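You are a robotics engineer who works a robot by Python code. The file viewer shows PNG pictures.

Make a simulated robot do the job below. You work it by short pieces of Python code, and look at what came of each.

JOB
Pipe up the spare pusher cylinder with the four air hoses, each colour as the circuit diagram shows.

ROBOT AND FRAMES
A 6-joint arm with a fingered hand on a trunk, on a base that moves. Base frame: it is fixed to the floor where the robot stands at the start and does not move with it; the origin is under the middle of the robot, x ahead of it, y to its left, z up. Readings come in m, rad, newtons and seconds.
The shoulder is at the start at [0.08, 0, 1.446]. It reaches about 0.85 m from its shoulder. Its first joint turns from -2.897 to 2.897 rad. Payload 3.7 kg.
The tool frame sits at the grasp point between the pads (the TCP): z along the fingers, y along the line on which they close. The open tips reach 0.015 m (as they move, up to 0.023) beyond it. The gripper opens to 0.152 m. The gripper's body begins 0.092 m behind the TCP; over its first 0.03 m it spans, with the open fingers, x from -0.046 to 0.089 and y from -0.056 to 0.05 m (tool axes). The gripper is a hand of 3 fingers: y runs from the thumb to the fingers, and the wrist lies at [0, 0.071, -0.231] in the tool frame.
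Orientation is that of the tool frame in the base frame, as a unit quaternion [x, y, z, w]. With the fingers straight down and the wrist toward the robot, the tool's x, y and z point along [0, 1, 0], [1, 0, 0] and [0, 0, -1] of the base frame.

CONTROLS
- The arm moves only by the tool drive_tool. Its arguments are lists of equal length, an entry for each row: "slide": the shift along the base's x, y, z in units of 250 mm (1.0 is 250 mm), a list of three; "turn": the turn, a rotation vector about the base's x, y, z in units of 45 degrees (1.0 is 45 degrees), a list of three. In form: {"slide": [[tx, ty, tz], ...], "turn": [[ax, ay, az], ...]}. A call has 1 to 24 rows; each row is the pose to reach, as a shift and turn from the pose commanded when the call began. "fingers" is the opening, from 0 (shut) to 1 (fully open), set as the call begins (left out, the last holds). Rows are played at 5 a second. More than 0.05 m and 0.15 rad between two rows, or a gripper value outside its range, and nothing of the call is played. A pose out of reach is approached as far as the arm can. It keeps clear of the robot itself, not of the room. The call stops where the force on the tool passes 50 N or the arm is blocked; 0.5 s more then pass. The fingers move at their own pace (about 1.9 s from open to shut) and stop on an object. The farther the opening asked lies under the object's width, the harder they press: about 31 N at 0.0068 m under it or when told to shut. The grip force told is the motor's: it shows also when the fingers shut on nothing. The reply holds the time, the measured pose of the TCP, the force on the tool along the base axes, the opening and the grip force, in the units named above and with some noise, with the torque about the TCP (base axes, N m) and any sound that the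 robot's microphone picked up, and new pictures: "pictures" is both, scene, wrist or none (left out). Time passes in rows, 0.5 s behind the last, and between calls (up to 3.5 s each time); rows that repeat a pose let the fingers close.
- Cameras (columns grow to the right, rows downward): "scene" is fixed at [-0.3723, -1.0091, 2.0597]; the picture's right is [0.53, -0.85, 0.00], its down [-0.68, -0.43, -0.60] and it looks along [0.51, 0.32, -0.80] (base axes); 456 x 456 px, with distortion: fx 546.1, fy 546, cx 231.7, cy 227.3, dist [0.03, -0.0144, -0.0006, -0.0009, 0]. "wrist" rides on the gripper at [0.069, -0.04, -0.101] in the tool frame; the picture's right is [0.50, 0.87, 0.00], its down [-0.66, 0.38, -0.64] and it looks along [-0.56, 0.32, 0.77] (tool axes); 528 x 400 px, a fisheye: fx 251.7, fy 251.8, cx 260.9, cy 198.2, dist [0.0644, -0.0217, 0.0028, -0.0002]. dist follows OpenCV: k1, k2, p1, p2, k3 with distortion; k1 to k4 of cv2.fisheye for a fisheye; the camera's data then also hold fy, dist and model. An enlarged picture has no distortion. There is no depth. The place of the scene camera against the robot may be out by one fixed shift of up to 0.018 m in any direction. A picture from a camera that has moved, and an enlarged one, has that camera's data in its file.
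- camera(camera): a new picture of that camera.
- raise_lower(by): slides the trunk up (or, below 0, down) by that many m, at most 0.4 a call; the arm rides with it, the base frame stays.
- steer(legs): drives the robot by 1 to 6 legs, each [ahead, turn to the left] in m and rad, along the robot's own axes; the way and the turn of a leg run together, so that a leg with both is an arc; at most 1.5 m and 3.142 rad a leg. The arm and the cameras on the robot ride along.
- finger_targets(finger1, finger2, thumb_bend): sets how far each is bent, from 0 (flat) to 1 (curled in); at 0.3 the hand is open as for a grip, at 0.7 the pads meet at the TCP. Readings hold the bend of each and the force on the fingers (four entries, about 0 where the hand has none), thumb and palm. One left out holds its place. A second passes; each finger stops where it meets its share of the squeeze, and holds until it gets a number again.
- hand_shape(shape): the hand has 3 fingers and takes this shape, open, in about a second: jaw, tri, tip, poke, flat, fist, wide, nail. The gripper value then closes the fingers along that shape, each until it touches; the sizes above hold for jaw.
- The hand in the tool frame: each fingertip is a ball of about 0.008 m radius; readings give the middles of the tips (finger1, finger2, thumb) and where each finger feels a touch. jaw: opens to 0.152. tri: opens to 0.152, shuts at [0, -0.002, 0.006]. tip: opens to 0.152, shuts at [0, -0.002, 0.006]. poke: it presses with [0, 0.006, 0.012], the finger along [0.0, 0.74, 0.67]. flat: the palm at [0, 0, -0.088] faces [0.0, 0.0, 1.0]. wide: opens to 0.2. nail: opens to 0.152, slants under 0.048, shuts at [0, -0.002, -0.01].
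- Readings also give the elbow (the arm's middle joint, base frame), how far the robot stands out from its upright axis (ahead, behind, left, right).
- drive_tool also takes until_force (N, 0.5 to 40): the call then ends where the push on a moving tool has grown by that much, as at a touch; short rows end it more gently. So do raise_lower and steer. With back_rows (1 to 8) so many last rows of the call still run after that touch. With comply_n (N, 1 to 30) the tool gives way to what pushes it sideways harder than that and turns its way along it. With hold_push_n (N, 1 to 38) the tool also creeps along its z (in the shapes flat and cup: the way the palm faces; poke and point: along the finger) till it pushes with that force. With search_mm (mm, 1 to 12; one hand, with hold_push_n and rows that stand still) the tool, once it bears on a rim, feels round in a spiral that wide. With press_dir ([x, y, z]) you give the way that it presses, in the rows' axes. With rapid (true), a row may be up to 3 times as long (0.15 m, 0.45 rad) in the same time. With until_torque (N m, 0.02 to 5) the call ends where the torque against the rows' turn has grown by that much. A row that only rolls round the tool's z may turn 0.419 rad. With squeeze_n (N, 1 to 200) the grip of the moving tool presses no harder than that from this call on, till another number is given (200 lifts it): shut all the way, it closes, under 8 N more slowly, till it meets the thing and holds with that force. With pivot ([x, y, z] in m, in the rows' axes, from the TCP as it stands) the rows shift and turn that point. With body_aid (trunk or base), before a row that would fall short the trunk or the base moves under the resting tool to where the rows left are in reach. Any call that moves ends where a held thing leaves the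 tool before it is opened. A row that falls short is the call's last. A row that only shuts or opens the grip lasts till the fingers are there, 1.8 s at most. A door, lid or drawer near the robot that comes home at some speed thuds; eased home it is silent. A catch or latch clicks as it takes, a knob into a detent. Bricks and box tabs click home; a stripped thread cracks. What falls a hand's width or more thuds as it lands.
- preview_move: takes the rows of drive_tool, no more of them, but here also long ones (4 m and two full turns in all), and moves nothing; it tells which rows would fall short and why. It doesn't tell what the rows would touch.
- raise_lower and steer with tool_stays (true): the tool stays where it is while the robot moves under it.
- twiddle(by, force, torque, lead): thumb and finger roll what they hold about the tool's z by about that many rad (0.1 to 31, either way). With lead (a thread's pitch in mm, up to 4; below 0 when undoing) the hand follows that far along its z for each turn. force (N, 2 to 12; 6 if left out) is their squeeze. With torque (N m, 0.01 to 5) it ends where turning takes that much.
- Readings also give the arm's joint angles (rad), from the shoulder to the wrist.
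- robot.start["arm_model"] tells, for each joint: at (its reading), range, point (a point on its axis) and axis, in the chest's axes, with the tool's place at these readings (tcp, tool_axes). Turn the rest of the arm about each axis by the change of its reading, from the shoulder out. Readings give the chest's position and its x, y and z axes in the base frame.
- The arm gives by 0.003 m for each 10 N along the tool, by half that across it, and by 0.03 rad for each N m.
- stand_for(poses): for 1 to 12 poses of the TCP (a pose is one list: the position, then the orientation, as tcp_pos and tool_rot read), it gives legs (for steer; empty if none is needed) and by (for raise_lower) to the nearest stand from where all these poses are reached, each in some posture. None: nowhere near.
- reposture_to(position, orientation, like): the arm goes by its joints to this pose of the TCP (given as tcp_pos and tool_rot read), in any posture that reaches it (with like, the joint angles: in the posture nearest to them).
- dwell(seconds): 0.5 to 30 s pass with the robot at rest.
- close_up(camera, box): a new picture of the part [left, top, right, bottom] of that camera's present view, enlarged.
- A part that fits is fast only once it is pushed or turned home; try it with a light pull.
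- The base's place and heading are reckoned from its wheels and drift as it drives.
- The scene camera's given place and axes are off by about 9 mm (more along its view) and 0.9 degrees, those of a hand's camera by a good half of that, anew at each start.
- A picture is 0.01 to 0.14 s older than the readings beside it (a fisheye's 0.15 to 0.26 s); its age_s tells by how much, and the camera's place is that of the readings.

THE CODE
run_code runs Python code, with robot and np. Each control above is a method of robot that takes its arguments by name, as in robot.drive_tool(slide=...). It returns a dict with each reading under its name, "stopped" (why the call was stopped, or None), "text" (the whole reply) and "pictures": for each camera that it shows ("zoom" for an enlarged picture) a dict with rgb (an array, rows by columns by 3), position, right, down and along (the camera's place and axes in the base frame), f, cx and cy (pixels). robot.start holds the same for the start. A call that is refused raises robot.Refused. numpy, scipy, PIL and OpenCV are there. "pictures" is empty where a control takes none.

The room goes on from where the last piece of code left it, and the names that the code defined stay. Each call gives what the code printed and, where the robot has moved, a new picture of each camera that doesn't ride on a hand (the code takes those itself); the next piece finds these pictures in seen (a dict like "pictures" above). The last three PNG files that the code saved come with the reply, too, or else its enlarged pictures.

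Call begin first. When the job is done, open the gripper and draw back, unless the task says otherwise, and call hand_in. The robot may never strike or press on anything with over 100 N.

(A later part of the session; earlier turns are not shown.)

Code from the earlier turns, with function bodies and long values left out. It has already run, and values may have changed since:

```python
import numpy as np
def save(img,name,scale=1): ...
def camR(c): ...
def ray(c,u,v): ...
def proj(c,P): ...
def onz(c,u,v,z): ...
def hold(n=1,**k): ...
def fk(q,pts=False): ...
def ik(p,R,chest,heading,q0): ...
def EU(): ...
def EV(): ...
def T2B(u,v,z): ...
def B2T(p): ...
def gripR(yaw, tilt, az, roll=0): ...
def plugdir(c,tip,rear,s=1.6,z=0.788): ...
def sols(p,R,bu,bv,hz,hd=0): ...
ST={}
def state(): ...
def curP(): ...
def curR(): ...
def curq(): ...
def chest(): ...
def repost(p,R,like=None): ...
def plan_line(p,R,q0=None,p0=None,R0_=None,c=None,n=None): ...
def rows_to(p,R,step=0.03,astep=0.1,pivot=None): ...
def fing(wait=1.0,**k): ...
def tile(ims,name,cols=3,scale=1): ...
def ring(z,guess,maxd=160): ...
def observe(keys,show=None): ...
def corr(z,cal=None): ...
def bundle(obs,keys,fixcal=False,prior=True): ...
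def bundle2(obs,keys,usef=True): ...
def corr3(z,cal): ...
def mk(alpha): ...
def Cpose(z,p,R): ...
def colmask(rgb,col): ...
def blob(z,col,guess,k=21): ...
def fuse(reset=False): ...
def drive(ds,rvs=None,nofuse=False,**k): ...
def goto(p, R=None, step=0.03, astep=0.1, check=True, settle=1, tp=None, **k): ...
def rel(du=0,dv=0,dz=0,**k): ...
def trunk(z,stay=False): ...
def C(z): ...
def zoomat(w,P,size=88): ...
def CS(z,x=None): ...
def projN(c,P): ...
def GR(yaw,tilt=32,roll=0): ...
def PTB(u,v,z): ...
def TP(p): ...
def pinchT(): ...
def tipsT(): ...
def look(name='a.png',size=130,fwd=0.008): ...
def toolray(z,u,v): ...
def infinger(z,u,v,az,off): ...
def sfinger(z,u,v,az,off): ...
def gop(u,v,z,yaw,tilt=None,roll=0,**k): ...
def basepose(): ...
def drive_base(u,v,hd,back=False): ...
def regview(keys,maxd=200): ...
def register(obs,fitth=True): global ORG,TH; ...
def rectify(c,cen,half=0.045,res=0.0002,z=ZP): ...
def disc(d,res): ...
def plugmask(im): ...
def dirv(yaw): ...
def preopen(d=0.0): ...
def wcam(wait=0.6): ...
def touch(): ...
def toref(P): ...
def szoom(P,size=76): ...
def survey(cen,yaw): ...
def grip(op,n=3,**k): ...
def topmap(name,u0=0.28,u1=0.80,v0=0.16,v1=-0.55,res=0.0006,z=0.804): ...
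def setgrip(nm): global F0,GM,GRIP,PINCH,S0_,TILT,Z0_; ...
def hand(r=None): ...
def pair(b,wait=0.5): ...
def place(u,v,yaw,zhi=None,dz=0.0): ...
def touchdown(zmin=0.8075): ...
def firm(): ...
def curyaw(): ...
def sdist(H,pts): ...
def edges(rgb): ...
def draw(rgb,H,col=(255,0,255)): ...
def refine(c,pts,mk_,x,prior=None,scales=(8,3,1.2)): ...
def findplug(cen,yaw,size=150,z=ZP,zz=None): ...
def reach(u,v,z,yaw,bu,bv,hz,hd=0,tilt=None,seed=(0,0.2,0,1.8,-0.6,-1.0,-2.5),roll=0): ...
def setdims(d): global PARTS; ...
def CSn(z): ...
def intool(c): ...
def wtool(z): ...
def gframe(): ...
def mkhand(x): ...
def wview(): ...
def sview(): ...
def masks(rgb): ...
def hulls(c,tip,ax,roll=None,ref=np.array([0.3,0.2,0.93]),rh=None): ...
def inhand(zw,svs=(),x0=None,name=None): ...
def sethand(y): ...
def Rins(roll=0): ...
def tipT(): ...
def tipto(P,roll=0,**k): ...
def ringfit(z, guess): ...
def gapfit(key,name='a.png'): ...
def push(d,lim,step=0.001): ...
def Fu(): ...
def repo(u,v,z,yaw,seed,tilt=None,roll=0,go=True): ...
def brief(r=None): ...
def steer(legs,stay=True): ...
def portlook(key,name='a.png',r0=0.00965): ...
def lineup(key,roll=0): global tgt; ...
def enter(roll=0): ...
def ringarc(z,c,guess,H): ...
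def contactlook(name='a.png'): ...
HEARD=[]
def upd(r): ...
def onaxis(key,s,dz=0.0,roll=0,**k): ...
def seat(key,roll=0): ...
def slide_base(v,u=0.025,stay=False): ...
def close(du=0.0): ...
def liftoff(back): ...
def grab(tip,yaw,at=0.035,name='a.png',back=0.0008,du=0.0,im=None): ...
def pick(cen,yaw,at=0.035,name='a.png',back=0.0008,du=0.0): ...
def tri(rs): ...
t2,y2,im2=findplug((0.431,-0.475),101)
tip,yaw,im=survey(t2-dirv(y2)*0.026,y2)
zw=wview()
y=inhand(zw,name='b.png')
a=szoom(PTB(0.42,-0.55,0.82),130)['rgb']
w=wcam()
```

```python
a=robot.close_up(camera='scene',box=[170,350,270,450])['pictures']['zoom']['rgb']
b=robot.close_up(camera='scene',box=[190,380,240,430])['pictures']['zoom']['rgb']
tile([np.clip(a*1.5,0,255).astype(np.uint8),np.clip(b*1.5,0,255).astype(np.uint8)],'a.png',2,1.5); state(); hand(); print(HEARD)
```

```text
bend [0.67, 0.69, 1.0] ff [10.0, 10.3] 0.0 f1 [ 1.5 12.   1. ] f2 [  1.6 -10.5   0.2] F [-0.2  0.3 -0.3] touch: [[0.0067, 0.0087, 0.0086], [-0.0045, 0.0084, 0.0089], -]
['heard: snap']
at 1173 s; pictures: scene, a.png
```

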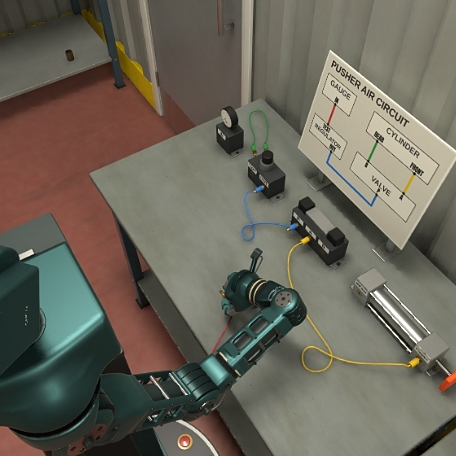

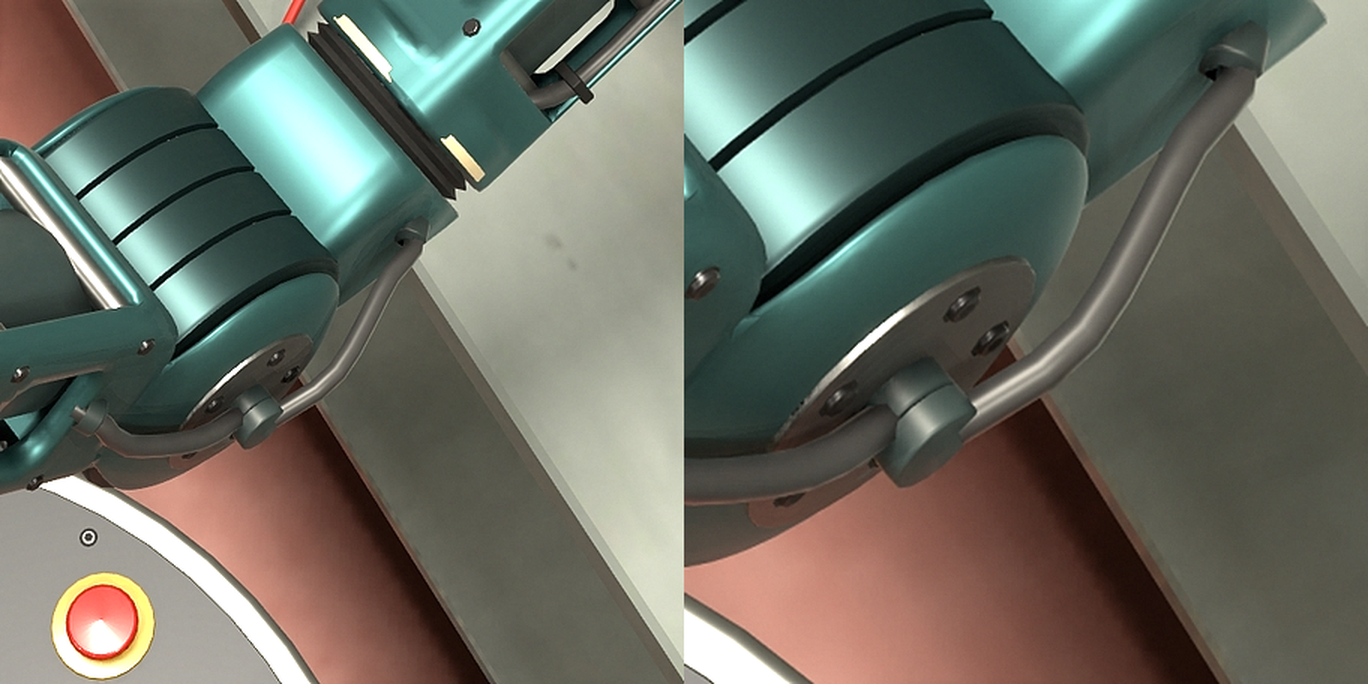

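```python
print(reach(0.36,-0.50,0.95,100,0.022,-0.711,1.272,-90.6,seed=curq()))
gop(0.37,-0.49,0.93,100,step=0.006,until_force=3); brief(); hand()
r=upd(robot.raise_lower(by=0.15,until_force=3)); fuse(True); brief(); hand()
a=robot.close_up(camera='scene',box=[130,300,280,450])['pictures']['zoom']['rgb']; w=wcam(); tile([a,w['rgb']],'a.png',2,1.4)
```

```text
[-1.9   0.42  1.89  1.22 -1.7   2.31] e=0.000 el=0.97
t 1178.0 pinch [ 0.37   -0.4901  0.9299] F [-0.2  0.3 -0.3] q [-1.703, 0.368, 0.0, 1.883, 1.325, -1.831, 2.203] stop None chestz 1.2718
bend [0.67, 0.69, 1.0] ff [9.8, 10.5] 0.1 f1 [ 1.  12.   0.1] f2 [  1.6 -10.5   0.2] F [-0.2  0.3 -0.3] touch: [[0.0065, 0.0084, 0.0092], [-0.005, 0.0079, 0.0097], -]
t 1188.2 pinch [ 0.3703 -0.4914  1.0801] F [-0.2  0.3 -0.3] q [-1.705, 0.374, 0.0, 1.887, 1.328, -1.833, 2.213] stop None chestz 1.419
bend [0.67, 0.69, 1.0] ff [9.7, 10.6] 0.0 f1 [ 1.  12.   0.1] f2 [  1.6 -10.5   0.2] F [-0.2  0.3 -0.3] touch: [[0.0067, 0.008, 0.0087], [-0.0045, 0.0079, 0.0114], -]
at 1189 s; pictures: scene, a.png
```

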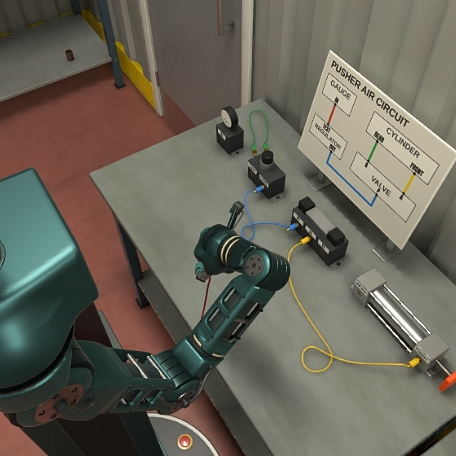

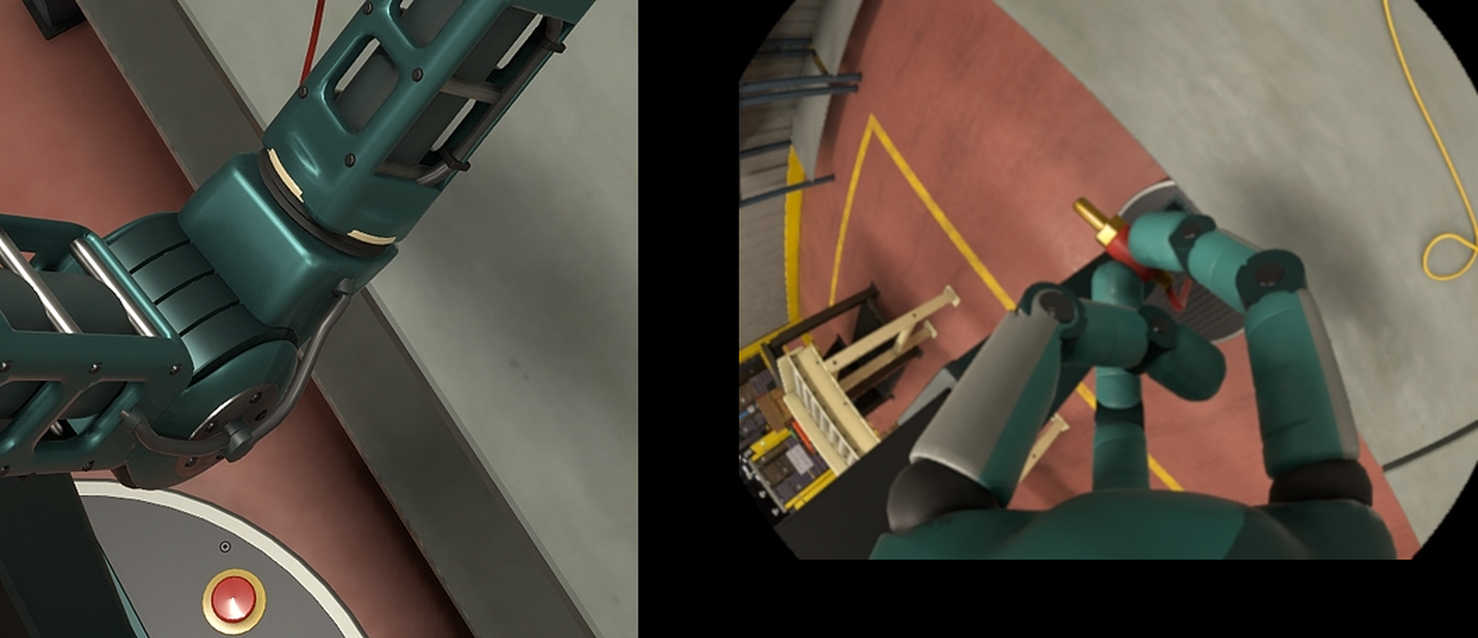

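```python
try:
    r=upd(robot.raise_lower(by=0.17,until_force=3)); fuse(True); print(r['stopped'])
except Exception as e: print(e)
brief(); hand()
p=pinchT()
print(reach(0.38,-0.49,1.33,100,0.022,-0.711,ST['chest position'][2],-90.6,seed=curq()))
a=robot.close_up(camera='scene',box=[130,230,280,380])['pictures']['zoom']['rgb']; w=wcam(); tile([a,w['rgb']],'a.png',2,1.4)
```

```text
>>> out of reach, approached as far as the arm can: row 1
None
t 1193.3 pinch [ 0.3703 -0.4903  1.1387] F [-0.   0.4 -0.6] q [-1.703, 0.374, 0.0, 1.887, 1.328, -1.833, 2.211] stop None chestz 1.4796
bend [0.68, 0.69, 1.0] ff [9.9, 10.8] 0.0 f1 [ 1.3 11.3  0.4] f2 [  1.6 -10.5   0.2] F [-0.   0.4 -0.6] touch: [[0.007, 0.0079, 0.0098], [-0.0045, 0.0084, 0.0106], -]
[-1.91  0.83  1.91  1.3  -1.83  2.73] e=0.000 el=1.28
at 1194 s; pictures: scene, a.png
```

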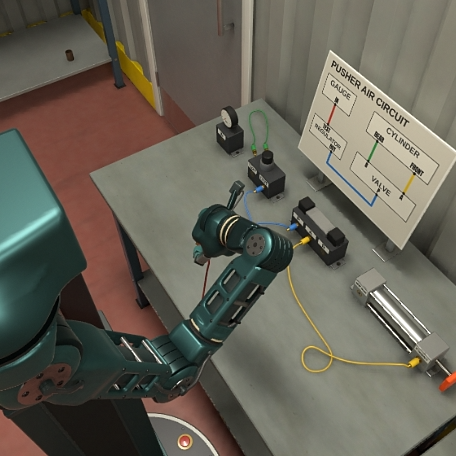

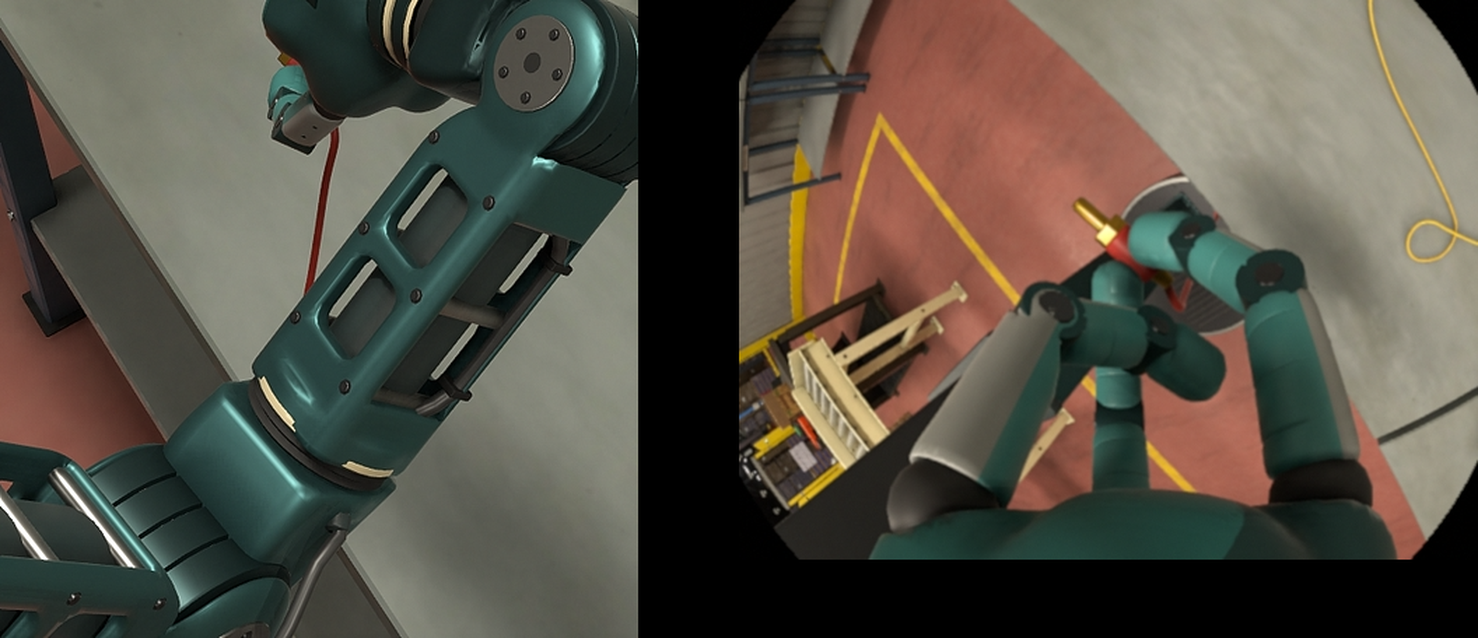

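```python
r=gop(0.375,-0.49,1.33,100,step=0.005,until_force=2.5); brief(); hand()
upd(robot.dwell(seconds=2))
a=robot.close_up(camera='scene',box=[110,190,300,380])['pictures']['zoom']['rgb']; w=wcam(); tile([a,w['rgb']],'a.png',2,1.4)
```

```text
t 1202.7 pinch [ 0.3749 -0.4899  1.3298] F [-0.1  0.1 -0.3] q [-1.705, 0.798, 0.0, 2.025, 1.496, -1.915, 2.801] stop None chestz 1.4795
bend [0.68, 0.69, 1.0] ff [10.2, 11.2] 0.0 f1 [ 1.3 11.3  0.4] f2 [  1.6 -10.5   0.2] F [-0.1  0.1 -0.3] touch: [[0.0071, 0.0084, 0.0096], [-0.0058, 0.0077, 0.0122], -]
at 1205 s; pictures: scene, a.png
```

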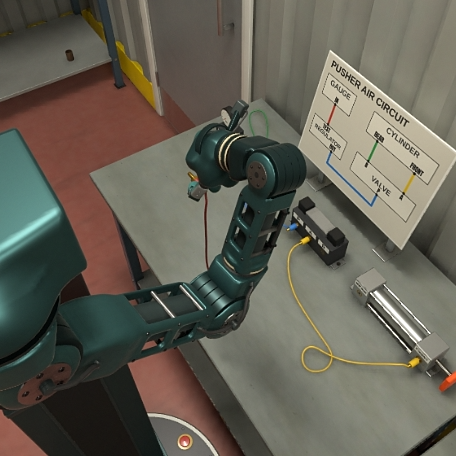

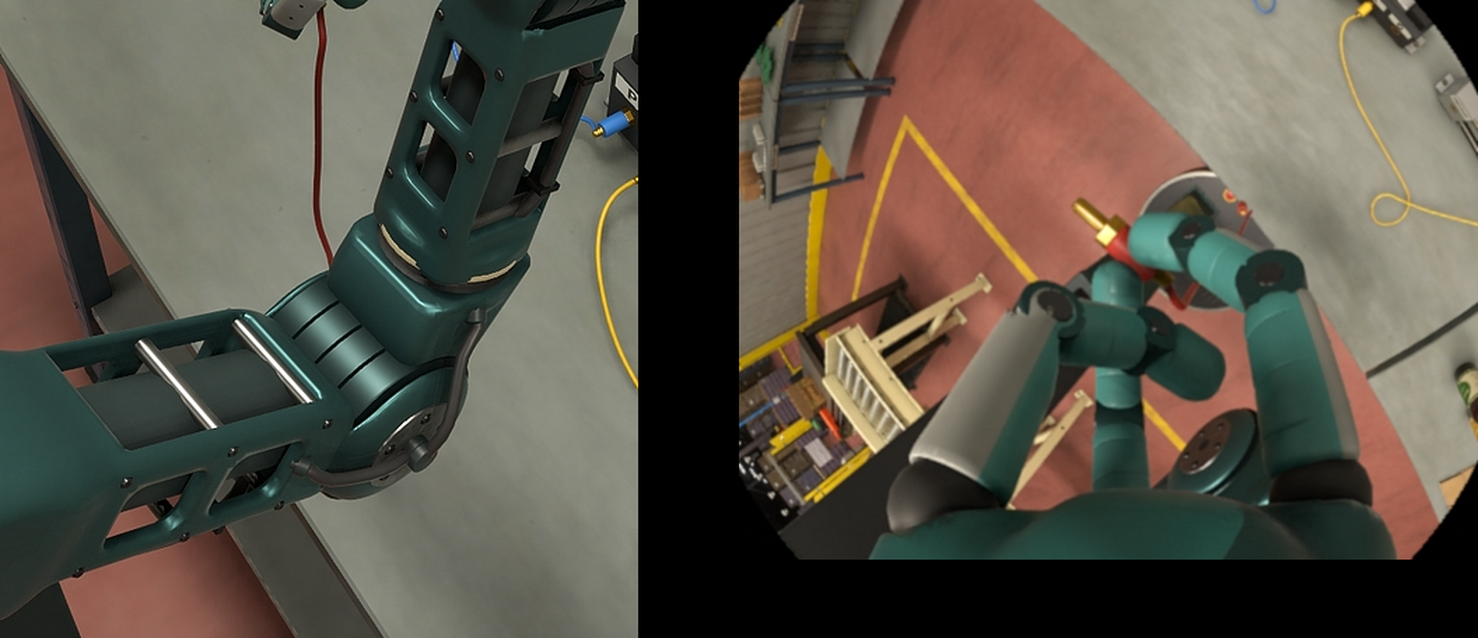

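```python
z=robot.close_up(camera='wrist',box=[320,105,400,185])['pictures']['zoom']['rgb']
r=gop(0.46,-0.44,1.34,90,step=0.008,until_force=2.5); brief(); hand()
upd(robot.dwell(seconds=2))
w=wcam(); z2=zoomat(w,PTB(0.46,-0.46,0.87),100)['rgb']; tile([z,w['rgb'],z2],'a.png',3,1.0)
```

```text
t 1213.4 pinch [ 0.4601 -0.4401  1.3399] F [ 0.2  0.  -0.3] q [-1.792, 0.922, 0.0, 1.721, 1.218, -1.775, 2.649] stop None chestz 1.4795
bend [0.68, 0.69, 1.0] ff [10.5, 11.2] 0.0 f1 [ 1.3 11.3  0.4] f2 [  1.6 -10.5   0.2] F [ 0.2  0.  -0.3] touch: [[0.0077, 0.0084, 0.0094], [-0.0054, 0.0086, 0.0119], -]
at 1216 s; pictures: scene, a.png
```

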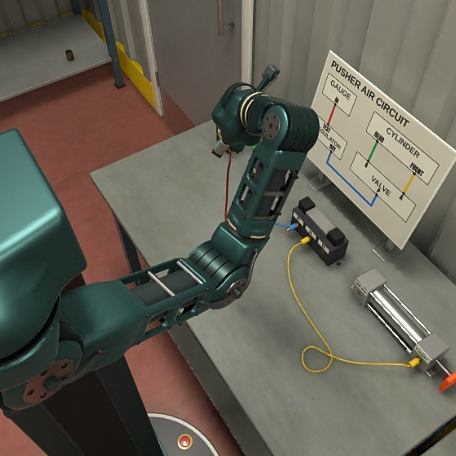

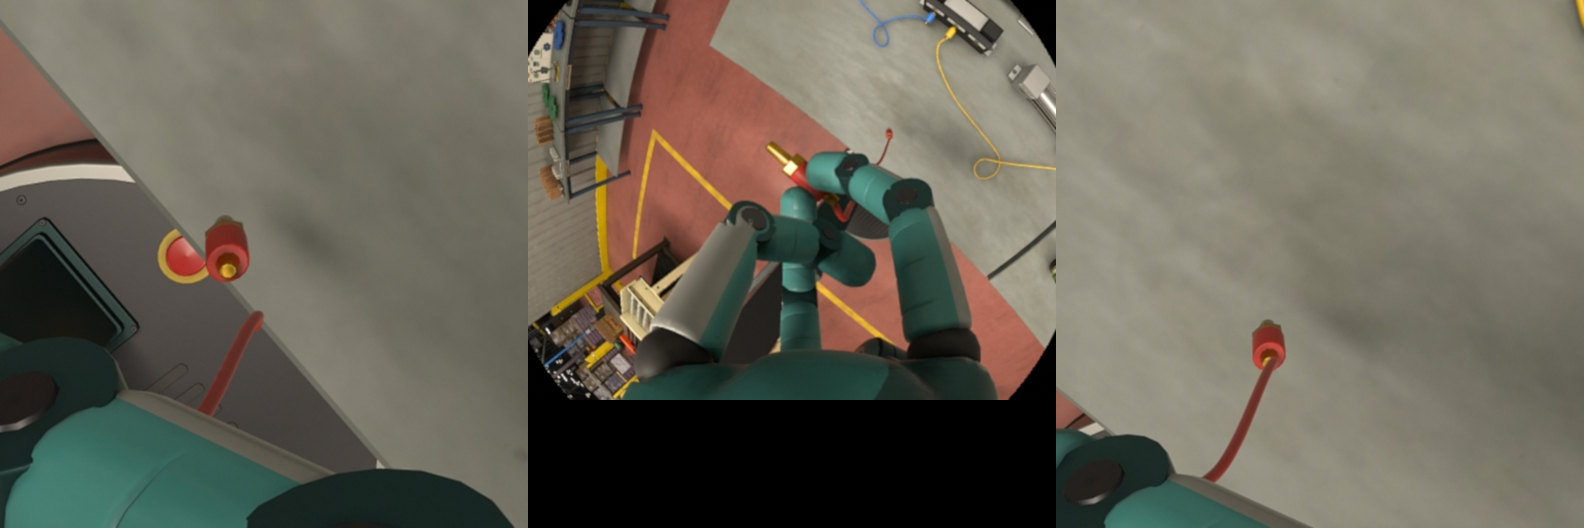

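```python
slide_base(-0.28,0.025); hand()
bu,bv,h=basepose()
gop(0.50,bv-0.08,1.34,50,step=0.012,astep=0.05); brief()
slide_base(0.03,0.025); hand()
upd(robot.dwell(seconds=2))
a=szoom(PTB(0.5,-0.05,1.0),200)['rgb']; w=wcam(); tile([a,w['rgb']],'a.png',2,1.3)
```

```text
t 1219.2 pinch [ 0.464  -0.1084  1.34  ] F [-0.1 -0.2 -0.3] q [-1.792, 0.92, 0.0, 1.723, 1.218, -1.775, 2.649] stop None chestz 1.4789
base [  0.027  -0.292 -90.886]
bend [0.68, 0.69, 1.0] ff [10.4, 11.2] 0.0 f1 [ 1.3 11.3  0.4] f2 [  1.6 -10.5   0.2] F [-0.1 -0.2 -0.3] touch: [[0.0065, 0.0081, 0.0103], [-0.0051, 0.0083, 0.0124], -]
t 1224.7 pinch [ 0.4997 -0.3728  1.3402] F [-0.1 -0.2 -0.3] q [-1.241, 0.834, 0.0, 1.997, 1.141, -1.801, 2.847] stop None chestz 1.4794
t 1227.4 pinch [ 0.499  -0.0573  1.3403] F [-0.1 -0.2 -0.3] q [-1.241, 0.834, 0.0, 1.995, 1.14, -1.801, 2.847] stop None chestz 1.4791
base [  0.019   0.013 -89.74 ]
bend [0.68, 0.69, 1.0] ff [10.6, 11.3] 0.1 f1 [ 1.3 11.3  0.4] f2 [  1.6 -10.5   0.2] F [-0.1 -0.2 -0.3] touch: [[0.0072, 0.0077, 0.0105], [-0.0056, 0.0077, 0.0121], -]
at 1230 s; pictures: scene, a.png
```

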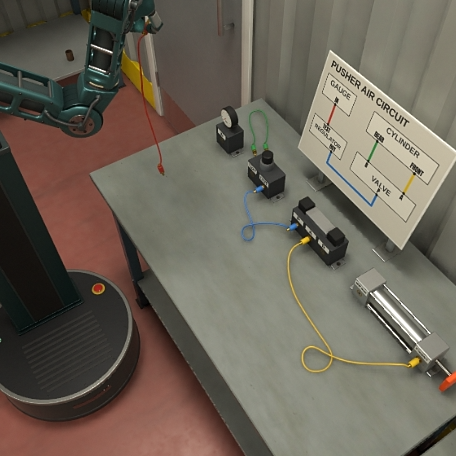

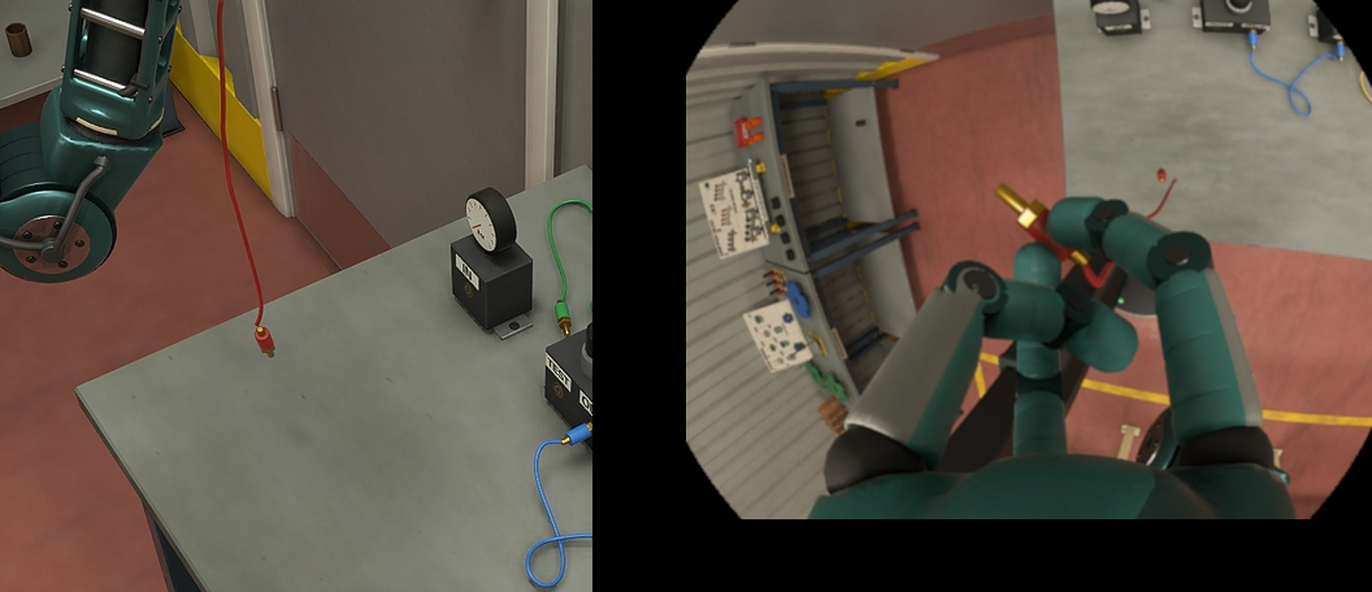

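```python
bu,bv,h=basepose()
print(reach(0.55,bv-0.08-0.28,1.34,22,bu,bv-0.08,1.479,h,seed=curq()))
gop(0.53,-0.30,1.34,28,step=0.008,astep=0.04); brief()
slide_base(0.29,0.025); hand()
upd(robot.dwell(seconds=4))
ims=[]
for i in range(6):
    upd(robot.dwell(seconds=0.5)); ims.append(szoom(PTB(0.52,-0.04,0.92),90)['rgb'])
tile(ims,'a.png',3,0.9); brief()
```

```text
[-0.95  0.93  1.69  0.92 -1.62  2.71] e=0.000 el=1.30
t 1240.7 pinch [ 0.53   -0.2996  1.3395] F [ 0.   0.6 -0.4] q [-0.84, 0.965, 0.0, 1.59, 1.093, -1.676, 2.592] stop None chestz 1.4798
t 1243.5 pinch [ 0.5318 -0.0374  1.3393] F [ 0.   0.6 -0.4] q [-0.841, 0.967, 0.0, 1.59, 1.093, -1.676, 2.594] stop None chestz 1.4794
base [  0.028   0.286 -91.23 ]
bend [0.68, 0.69, 1.0] ff [10.7, 11.5] 0.0 f1 [ 1.3 11.3  0.4] f2 [  1.6 -10.5   0.2] F [ 0.   0.6 -0.4] touch: [[0.007, 0.0086, 0.0105], [-0.0053, 0.008, 0.0122], -]
t 1250.7 pinch [ 0.5318 -0.0374  1.3393] F [ 0.1  0.4 -0.2] q [-0.841, 0.967, 0.0, 1.59, 1.091, -1.676, 2.594] stop None chestz 1.4792
at 1251 s; pictures: scene, a.png
```

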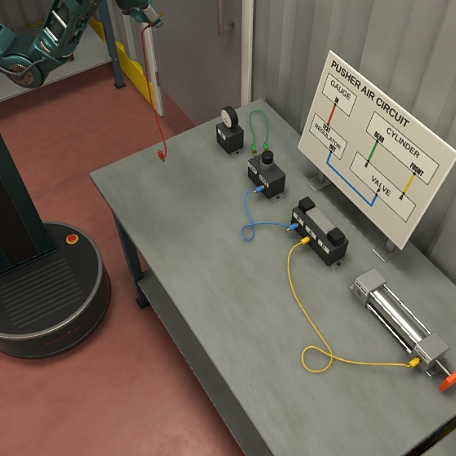

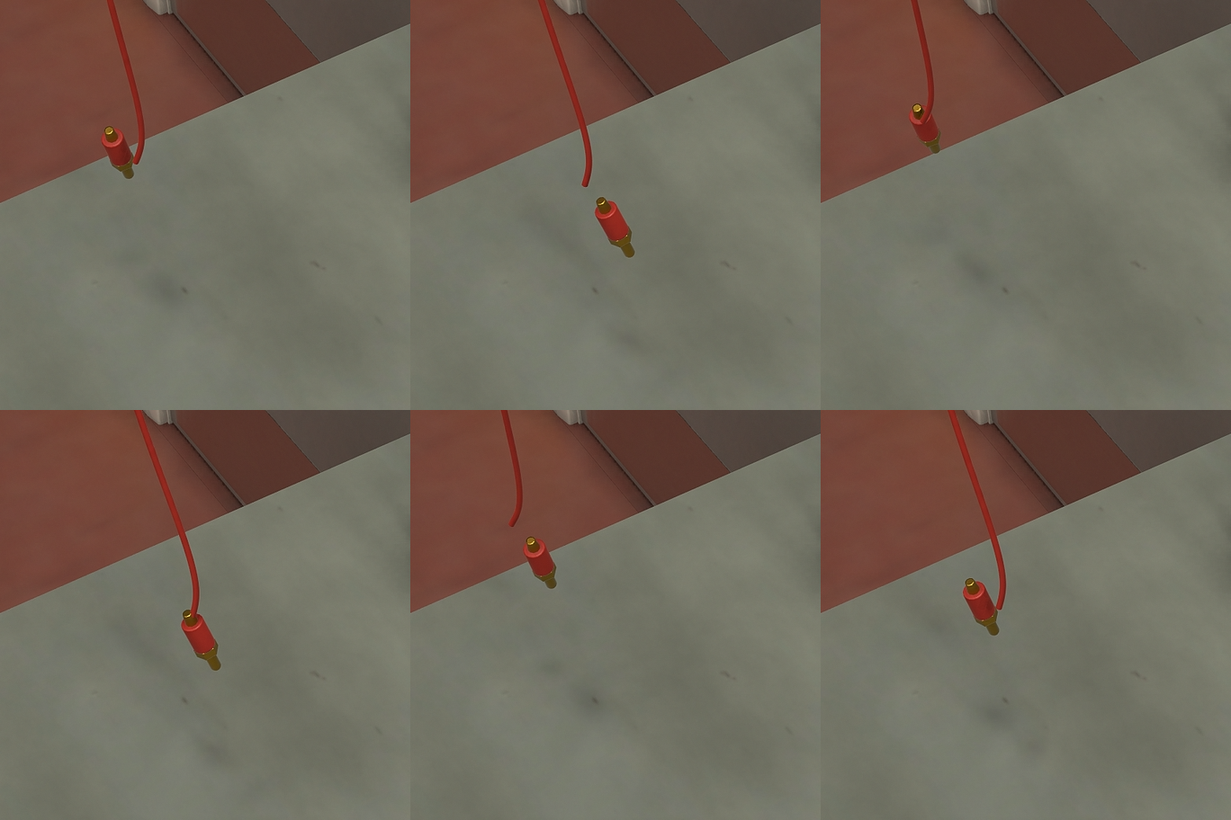

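```python
gop(0.585,-0.10,1.34,22,step=0.005,astep=0.03); brief()
r=upd(robot.raise_lower(by=-0.06,until_force=5)); fuse(True); brief()
ims=[]
for i in range(3):
    upd(robot.dwell(seconds=0.5)); ims.append(szoom(PTB(0.56,-0.10,0.85),90)['rgb'])
tile(ims,'a.png',3,0.9)
```

```text
t 1257.9 pinch [ 0.5845 -0.1021  1.3407] F [ 0.1  0.4 -0.2] q [-0.833, 1.133, 0.0, 1.166, 1.035, -1.503, 2.391] stop None chestz 1.4792
t 1262.3 pinch [ 0.5834 -0.1019  1.2808] F [ 0.1  0.4 -0.2] q [-0.833, 1.129, 0.0, 1.169, 1.033, -1.503, 2.391] stop None chestz 1.4209
at 1264 s; pictures: scene, a.png
```

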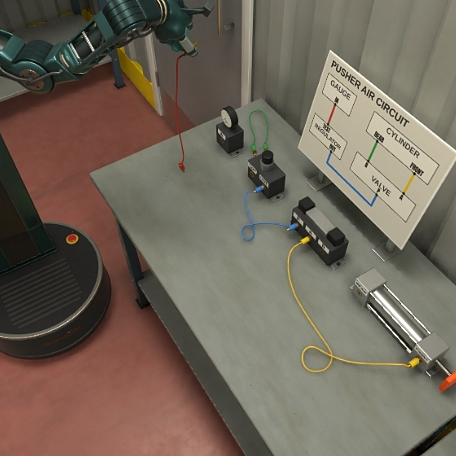

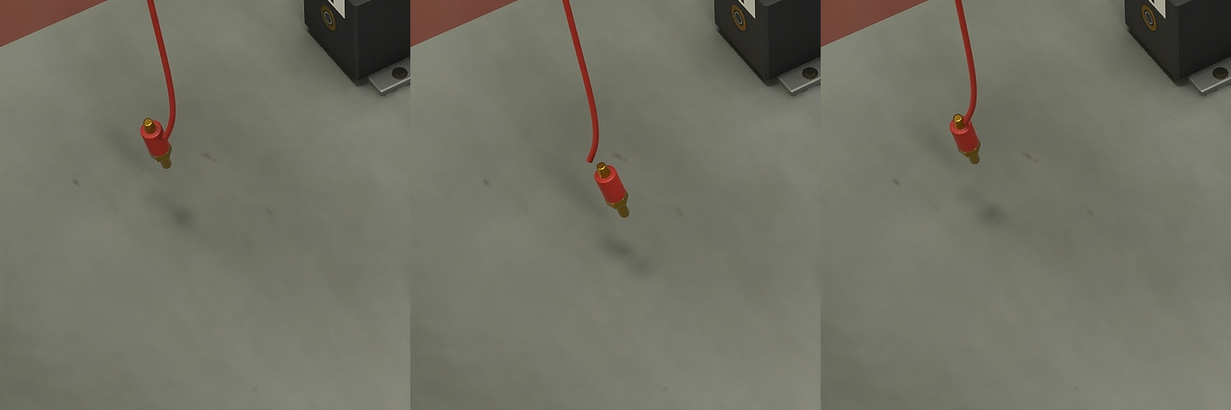

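```python
gop(0.583,-0.125,1.281,22,step=0.004); 
r=upd(robot.raise_lower(by=-0.055,until_force=5)); fuse(True); brief()
ims=[]
for i in range(3):
    upd(robot.dwell(seconds=0.5)); zz=szoom(PTB(0.56,-0.10,0.83),90); ims.append(zz['rgb'])
tile(ims,'a.png',3,0.9)
topmap('b.png',0.40,0.78,0.14,-0.35,0.0008)
```

```text
t 1273.2 pinch [ 0.5844 -0.1254  1.2252] F [-0.1 -0.5 -0.2] q [-0.805, 1.19, 0.0, 1.025, 1.051, -1.489, 2.311] stop None chestz 1.3653
at 1275 s; pictures: scene, a.png, b.png
```

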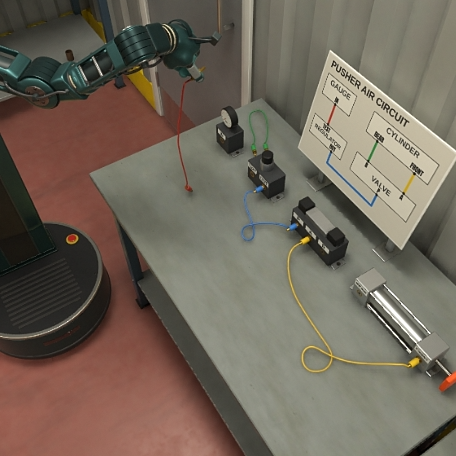

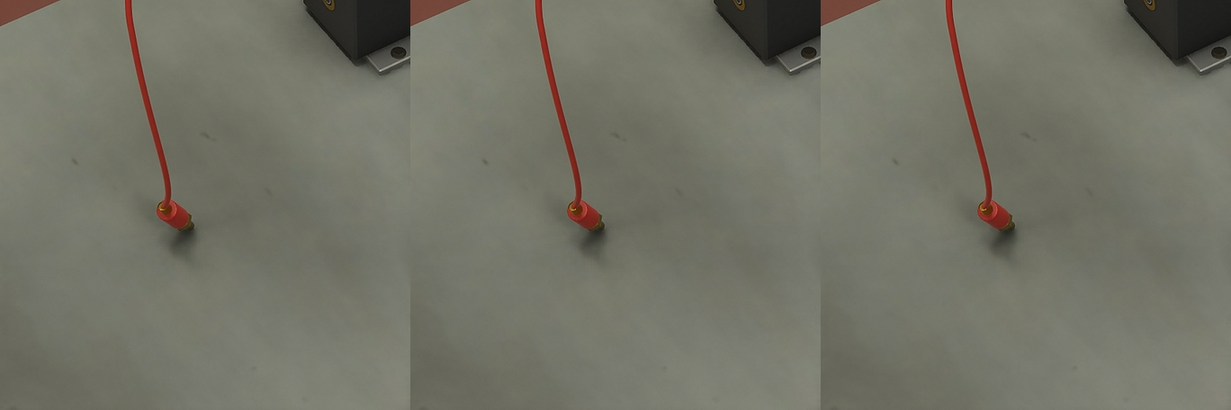

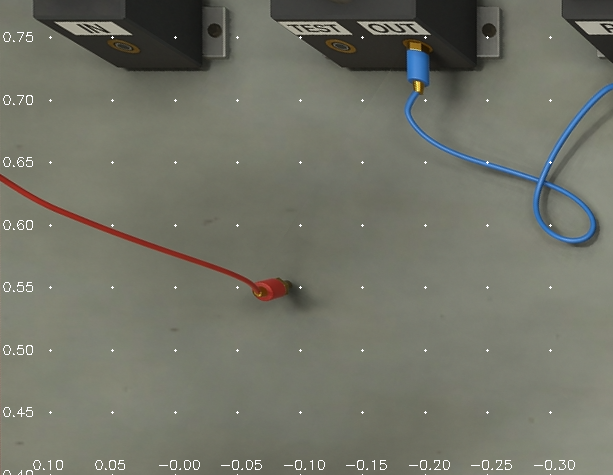

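```python
gop(0.53,-0.125,1.178,22,step=0.005); upd(robot.dwell(seconds=0.5)); a=szoom(PTB(0.53,-0.08,0.83),110)['rgb']
gop(0.475,-0.115,1.12,25,step=0.006); upd(robot.dwell(seconds=0.5)); b=szoom(PTB(0.53,-0.08,0.83),110)['rgb']
gop(0.46,-0.06,1.06,25,step=0.006); upd(robot.dwell(seconds=0.5)); c=szoom(PTB(0.53,-0.08,0.83),110)['rgb']
tile([a,b,c],'a.png',3,1.0); brief(); hand()
```

```text
t 1286.2 pinch [ 0.4602 -0.0598  1.0601] F [-0.3 -0.2 -0.5] q [-0.7, 0.564, 0.0, 1.689, 1.154, -1.611, 2.292] stop None chestz 1.3654
bend [0.68, 0.69, 1.0] ff [11.5, 11.4] 0.0 f1 [ 1.3 11.3  0.4] f2 [  1.6 -10.5   0.2] F [-0.3 -0.2 -0.5] touch: [[0.0068, 0.0092, 0.0115], [-0.0051, 0.008, 0.0116], -]
at 1286 s; pictures: scene, a.png
```

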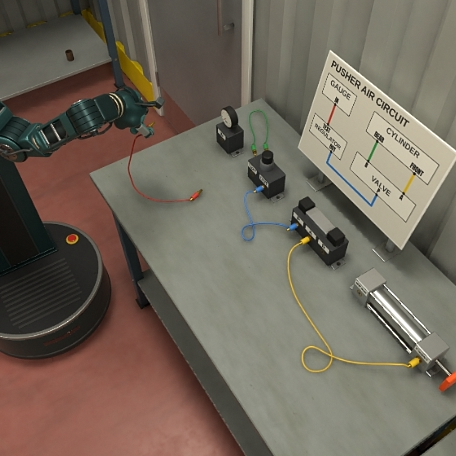

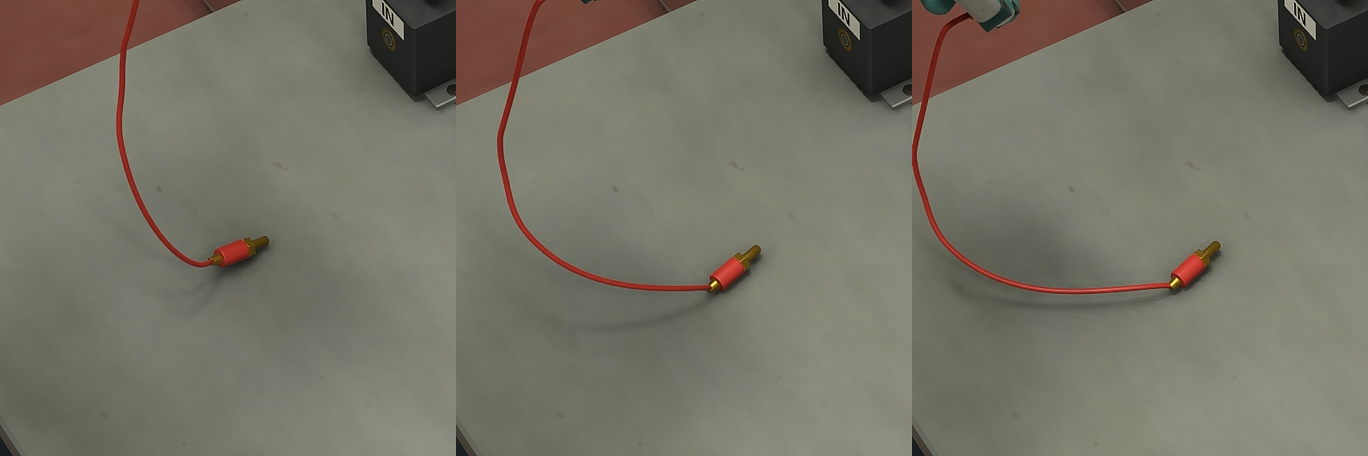

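```python
gop(0.53,-0.03,1.05,15,step=0.008); r=upd(robot.raise_lower(by=-0.07,until_force=8)); fuse(True)
p=pinchT(); gop(0.59,-0.03,p[2],10,step=0.008); r=upd(robot.raise_lower(by=-0.065,until_force=8)); fuse(True); brief()
obs=[];ims=[]
o,i=regview(['IN','TEST']); obs+=o; ims+=i
gop(0.61,-0.09,0.91,0,step=0.008); o,i=regview(['IN','TEST']); obs+=o; ims+=i
gop(0.62,-0.04,0.885,5,step=0.008); o,i=regview(['IN','TEST']); obs+=o; ims+=i
print([k for k,_ in obs]); tile(ims,'a.png',5,1.0); brief(); hand()
```

```text
t 1302.3 pinch [ 0.5885 -0.03    0.9152] F [-0.3 -0.2 -0.5] q [-0.993, 0.644, 0.0, 1.494, 0.789, -1.182, 2.452] stop None chestz 1.2307
['IN', 'IN', 'IN']
t 1308.2 pinch [ 0.6206 -0.04    0.8846] F [-0.2  0.  -0.1] q [-1.035, 0.672, 0.0, 1.309, 0.744, -0.984, 2.419] stop None chestz 1.2306
bend [0.68, 0.69, 1.0] ff [11.6, 11.7] 0.1 f1 [ 1.3 11.3  0.4] f2 [  1.6 -10.5   0.2] F [-0.2  0.  -0.1] touch: [[0.0082, 0.0093, 0.0116], [-0.0042, 0.0078, 0.0129], -]
at 1308 s; pictures: scene, a.png
```

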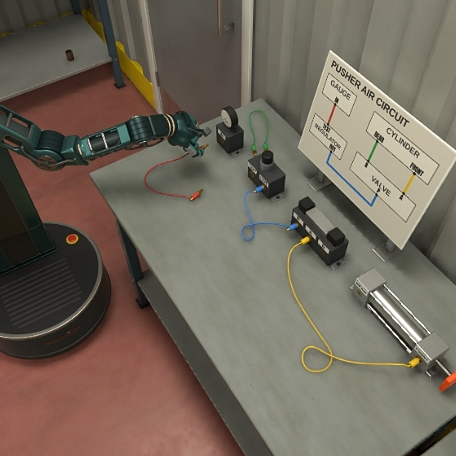

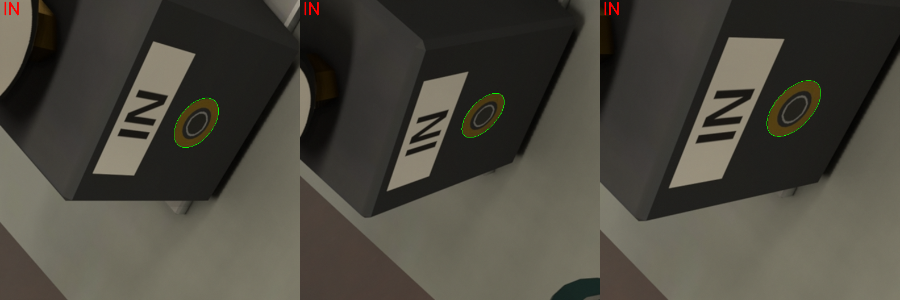

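```python
register(obs,fitth=False)
gop(0.60,-0.125,0.915,-5,step=0.01); o,i=regview(['IN','TEST']); obs+=o; print([k for k,_ in o]); tile(i,'c.png',2)
register(obs)
gop(0.62,0.0,0.885,3,step=0.01); brief()
lineup('IN')
```

```text
registered [-0.001  -0.0205  0.    ] res [('IN', 0.4), ('IN', 0.2), ('IN', 0.4)] base [  0.029   0.306 -91.23 ]
['IN', 'TEST']
registered [0.0003 0.0003 0.0017] res [('IN', 0.6), ('IN', 0.4), ('IN', 0.2), ('IN', 0.3), ('TEST', 0.6)] base [  0.029   0.307 -91.325]
t 1315.1 pinch [0.6203 0.0001 0.8849] F [ 0.1  0.  -0.2] q [-1.079, 0.628, 0.0, 1.396, 0.658, -0.97, 2.517] stop None chestz 1.2307
in hand: tip fwd 37.6 right 2.8 up -3.3  yaw(right) 3.1 pitch(up) 5.4 [-0.03 -0.03 43.99 -0.04] [408]
port by plane [ 0.  -1.4  2.6] r 9.49 | by height [ 1. -0.  0.] | by size [ 0.9 -0.3  0.5]
port by plane [ 0.  -1.2  1.6] r 9.66 | by height [ 0.5 -0.4  0. ] | by size [-0.  -1.3  1.7]
t 1320.9 pinch [0.6745 0.0101 0.8475] F [ 0.2  0.3 -0.2] q [-1.161, 0.82, 0.0, 0.93, 0.644, -0.78, 2.429] stop None chestz 1.2306
tgt-ref [ 0.1 -1.1  1.3]
at 1321 s; pictures: scene, c.png, b.png, a.png
```

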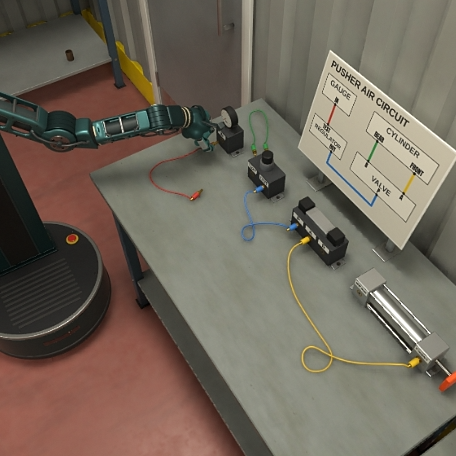

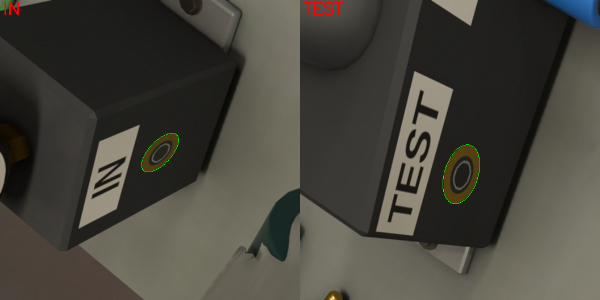

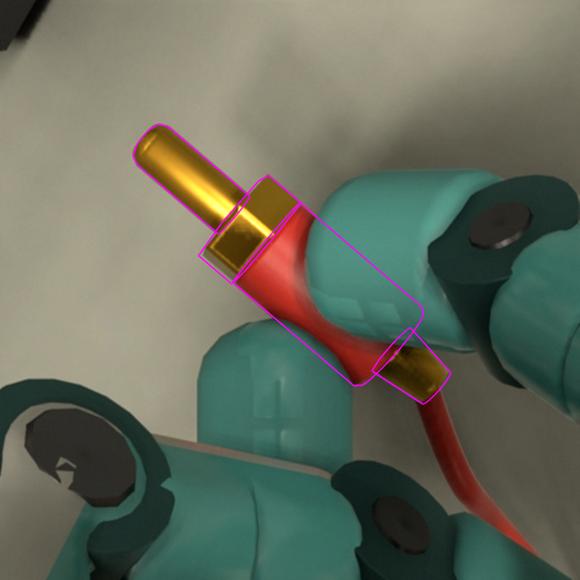

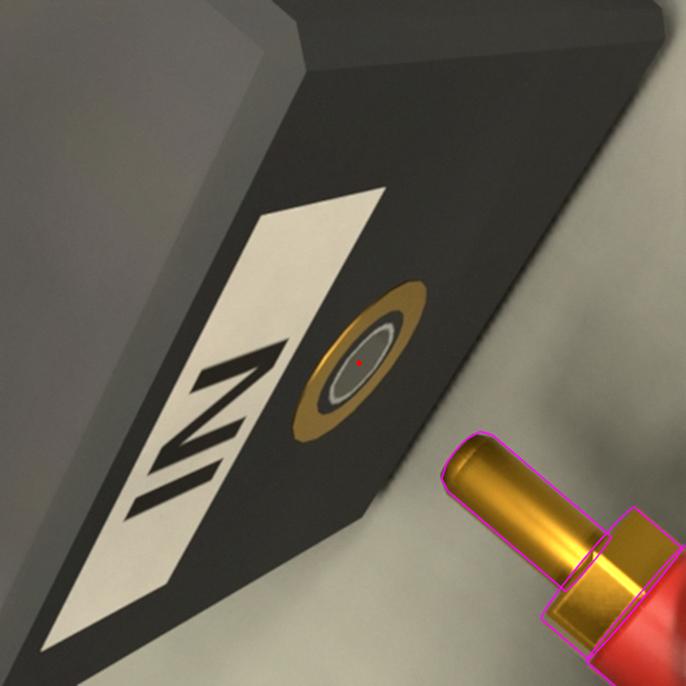

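```python
ok=enter(); print(ok,Fu())
s=szoom(PTB(0.70,0.0,0.89),76); tile([wcam()['rgb'],s['rgb']],'c.png',2,1.4)
```

```text
pinch read [-35.7   0.8   6.6] stopped in row 9: the force on the tool changed by as much a
bend [0.68, 0.68, 1.0] ff [11.1, 11.7] 0.1 f1 [ 1.1  9.1 -0.2] f2 [  1.6 -10.5   0.2] F [-0.   0.1 -0.4] touch: [[0.0058, 0.008, 0.0114], [-0.0055, 0.0092, 0.0128], -]
False 0.049869870489978665
at 1326 s; pictures: scene, a.png, c.png
```

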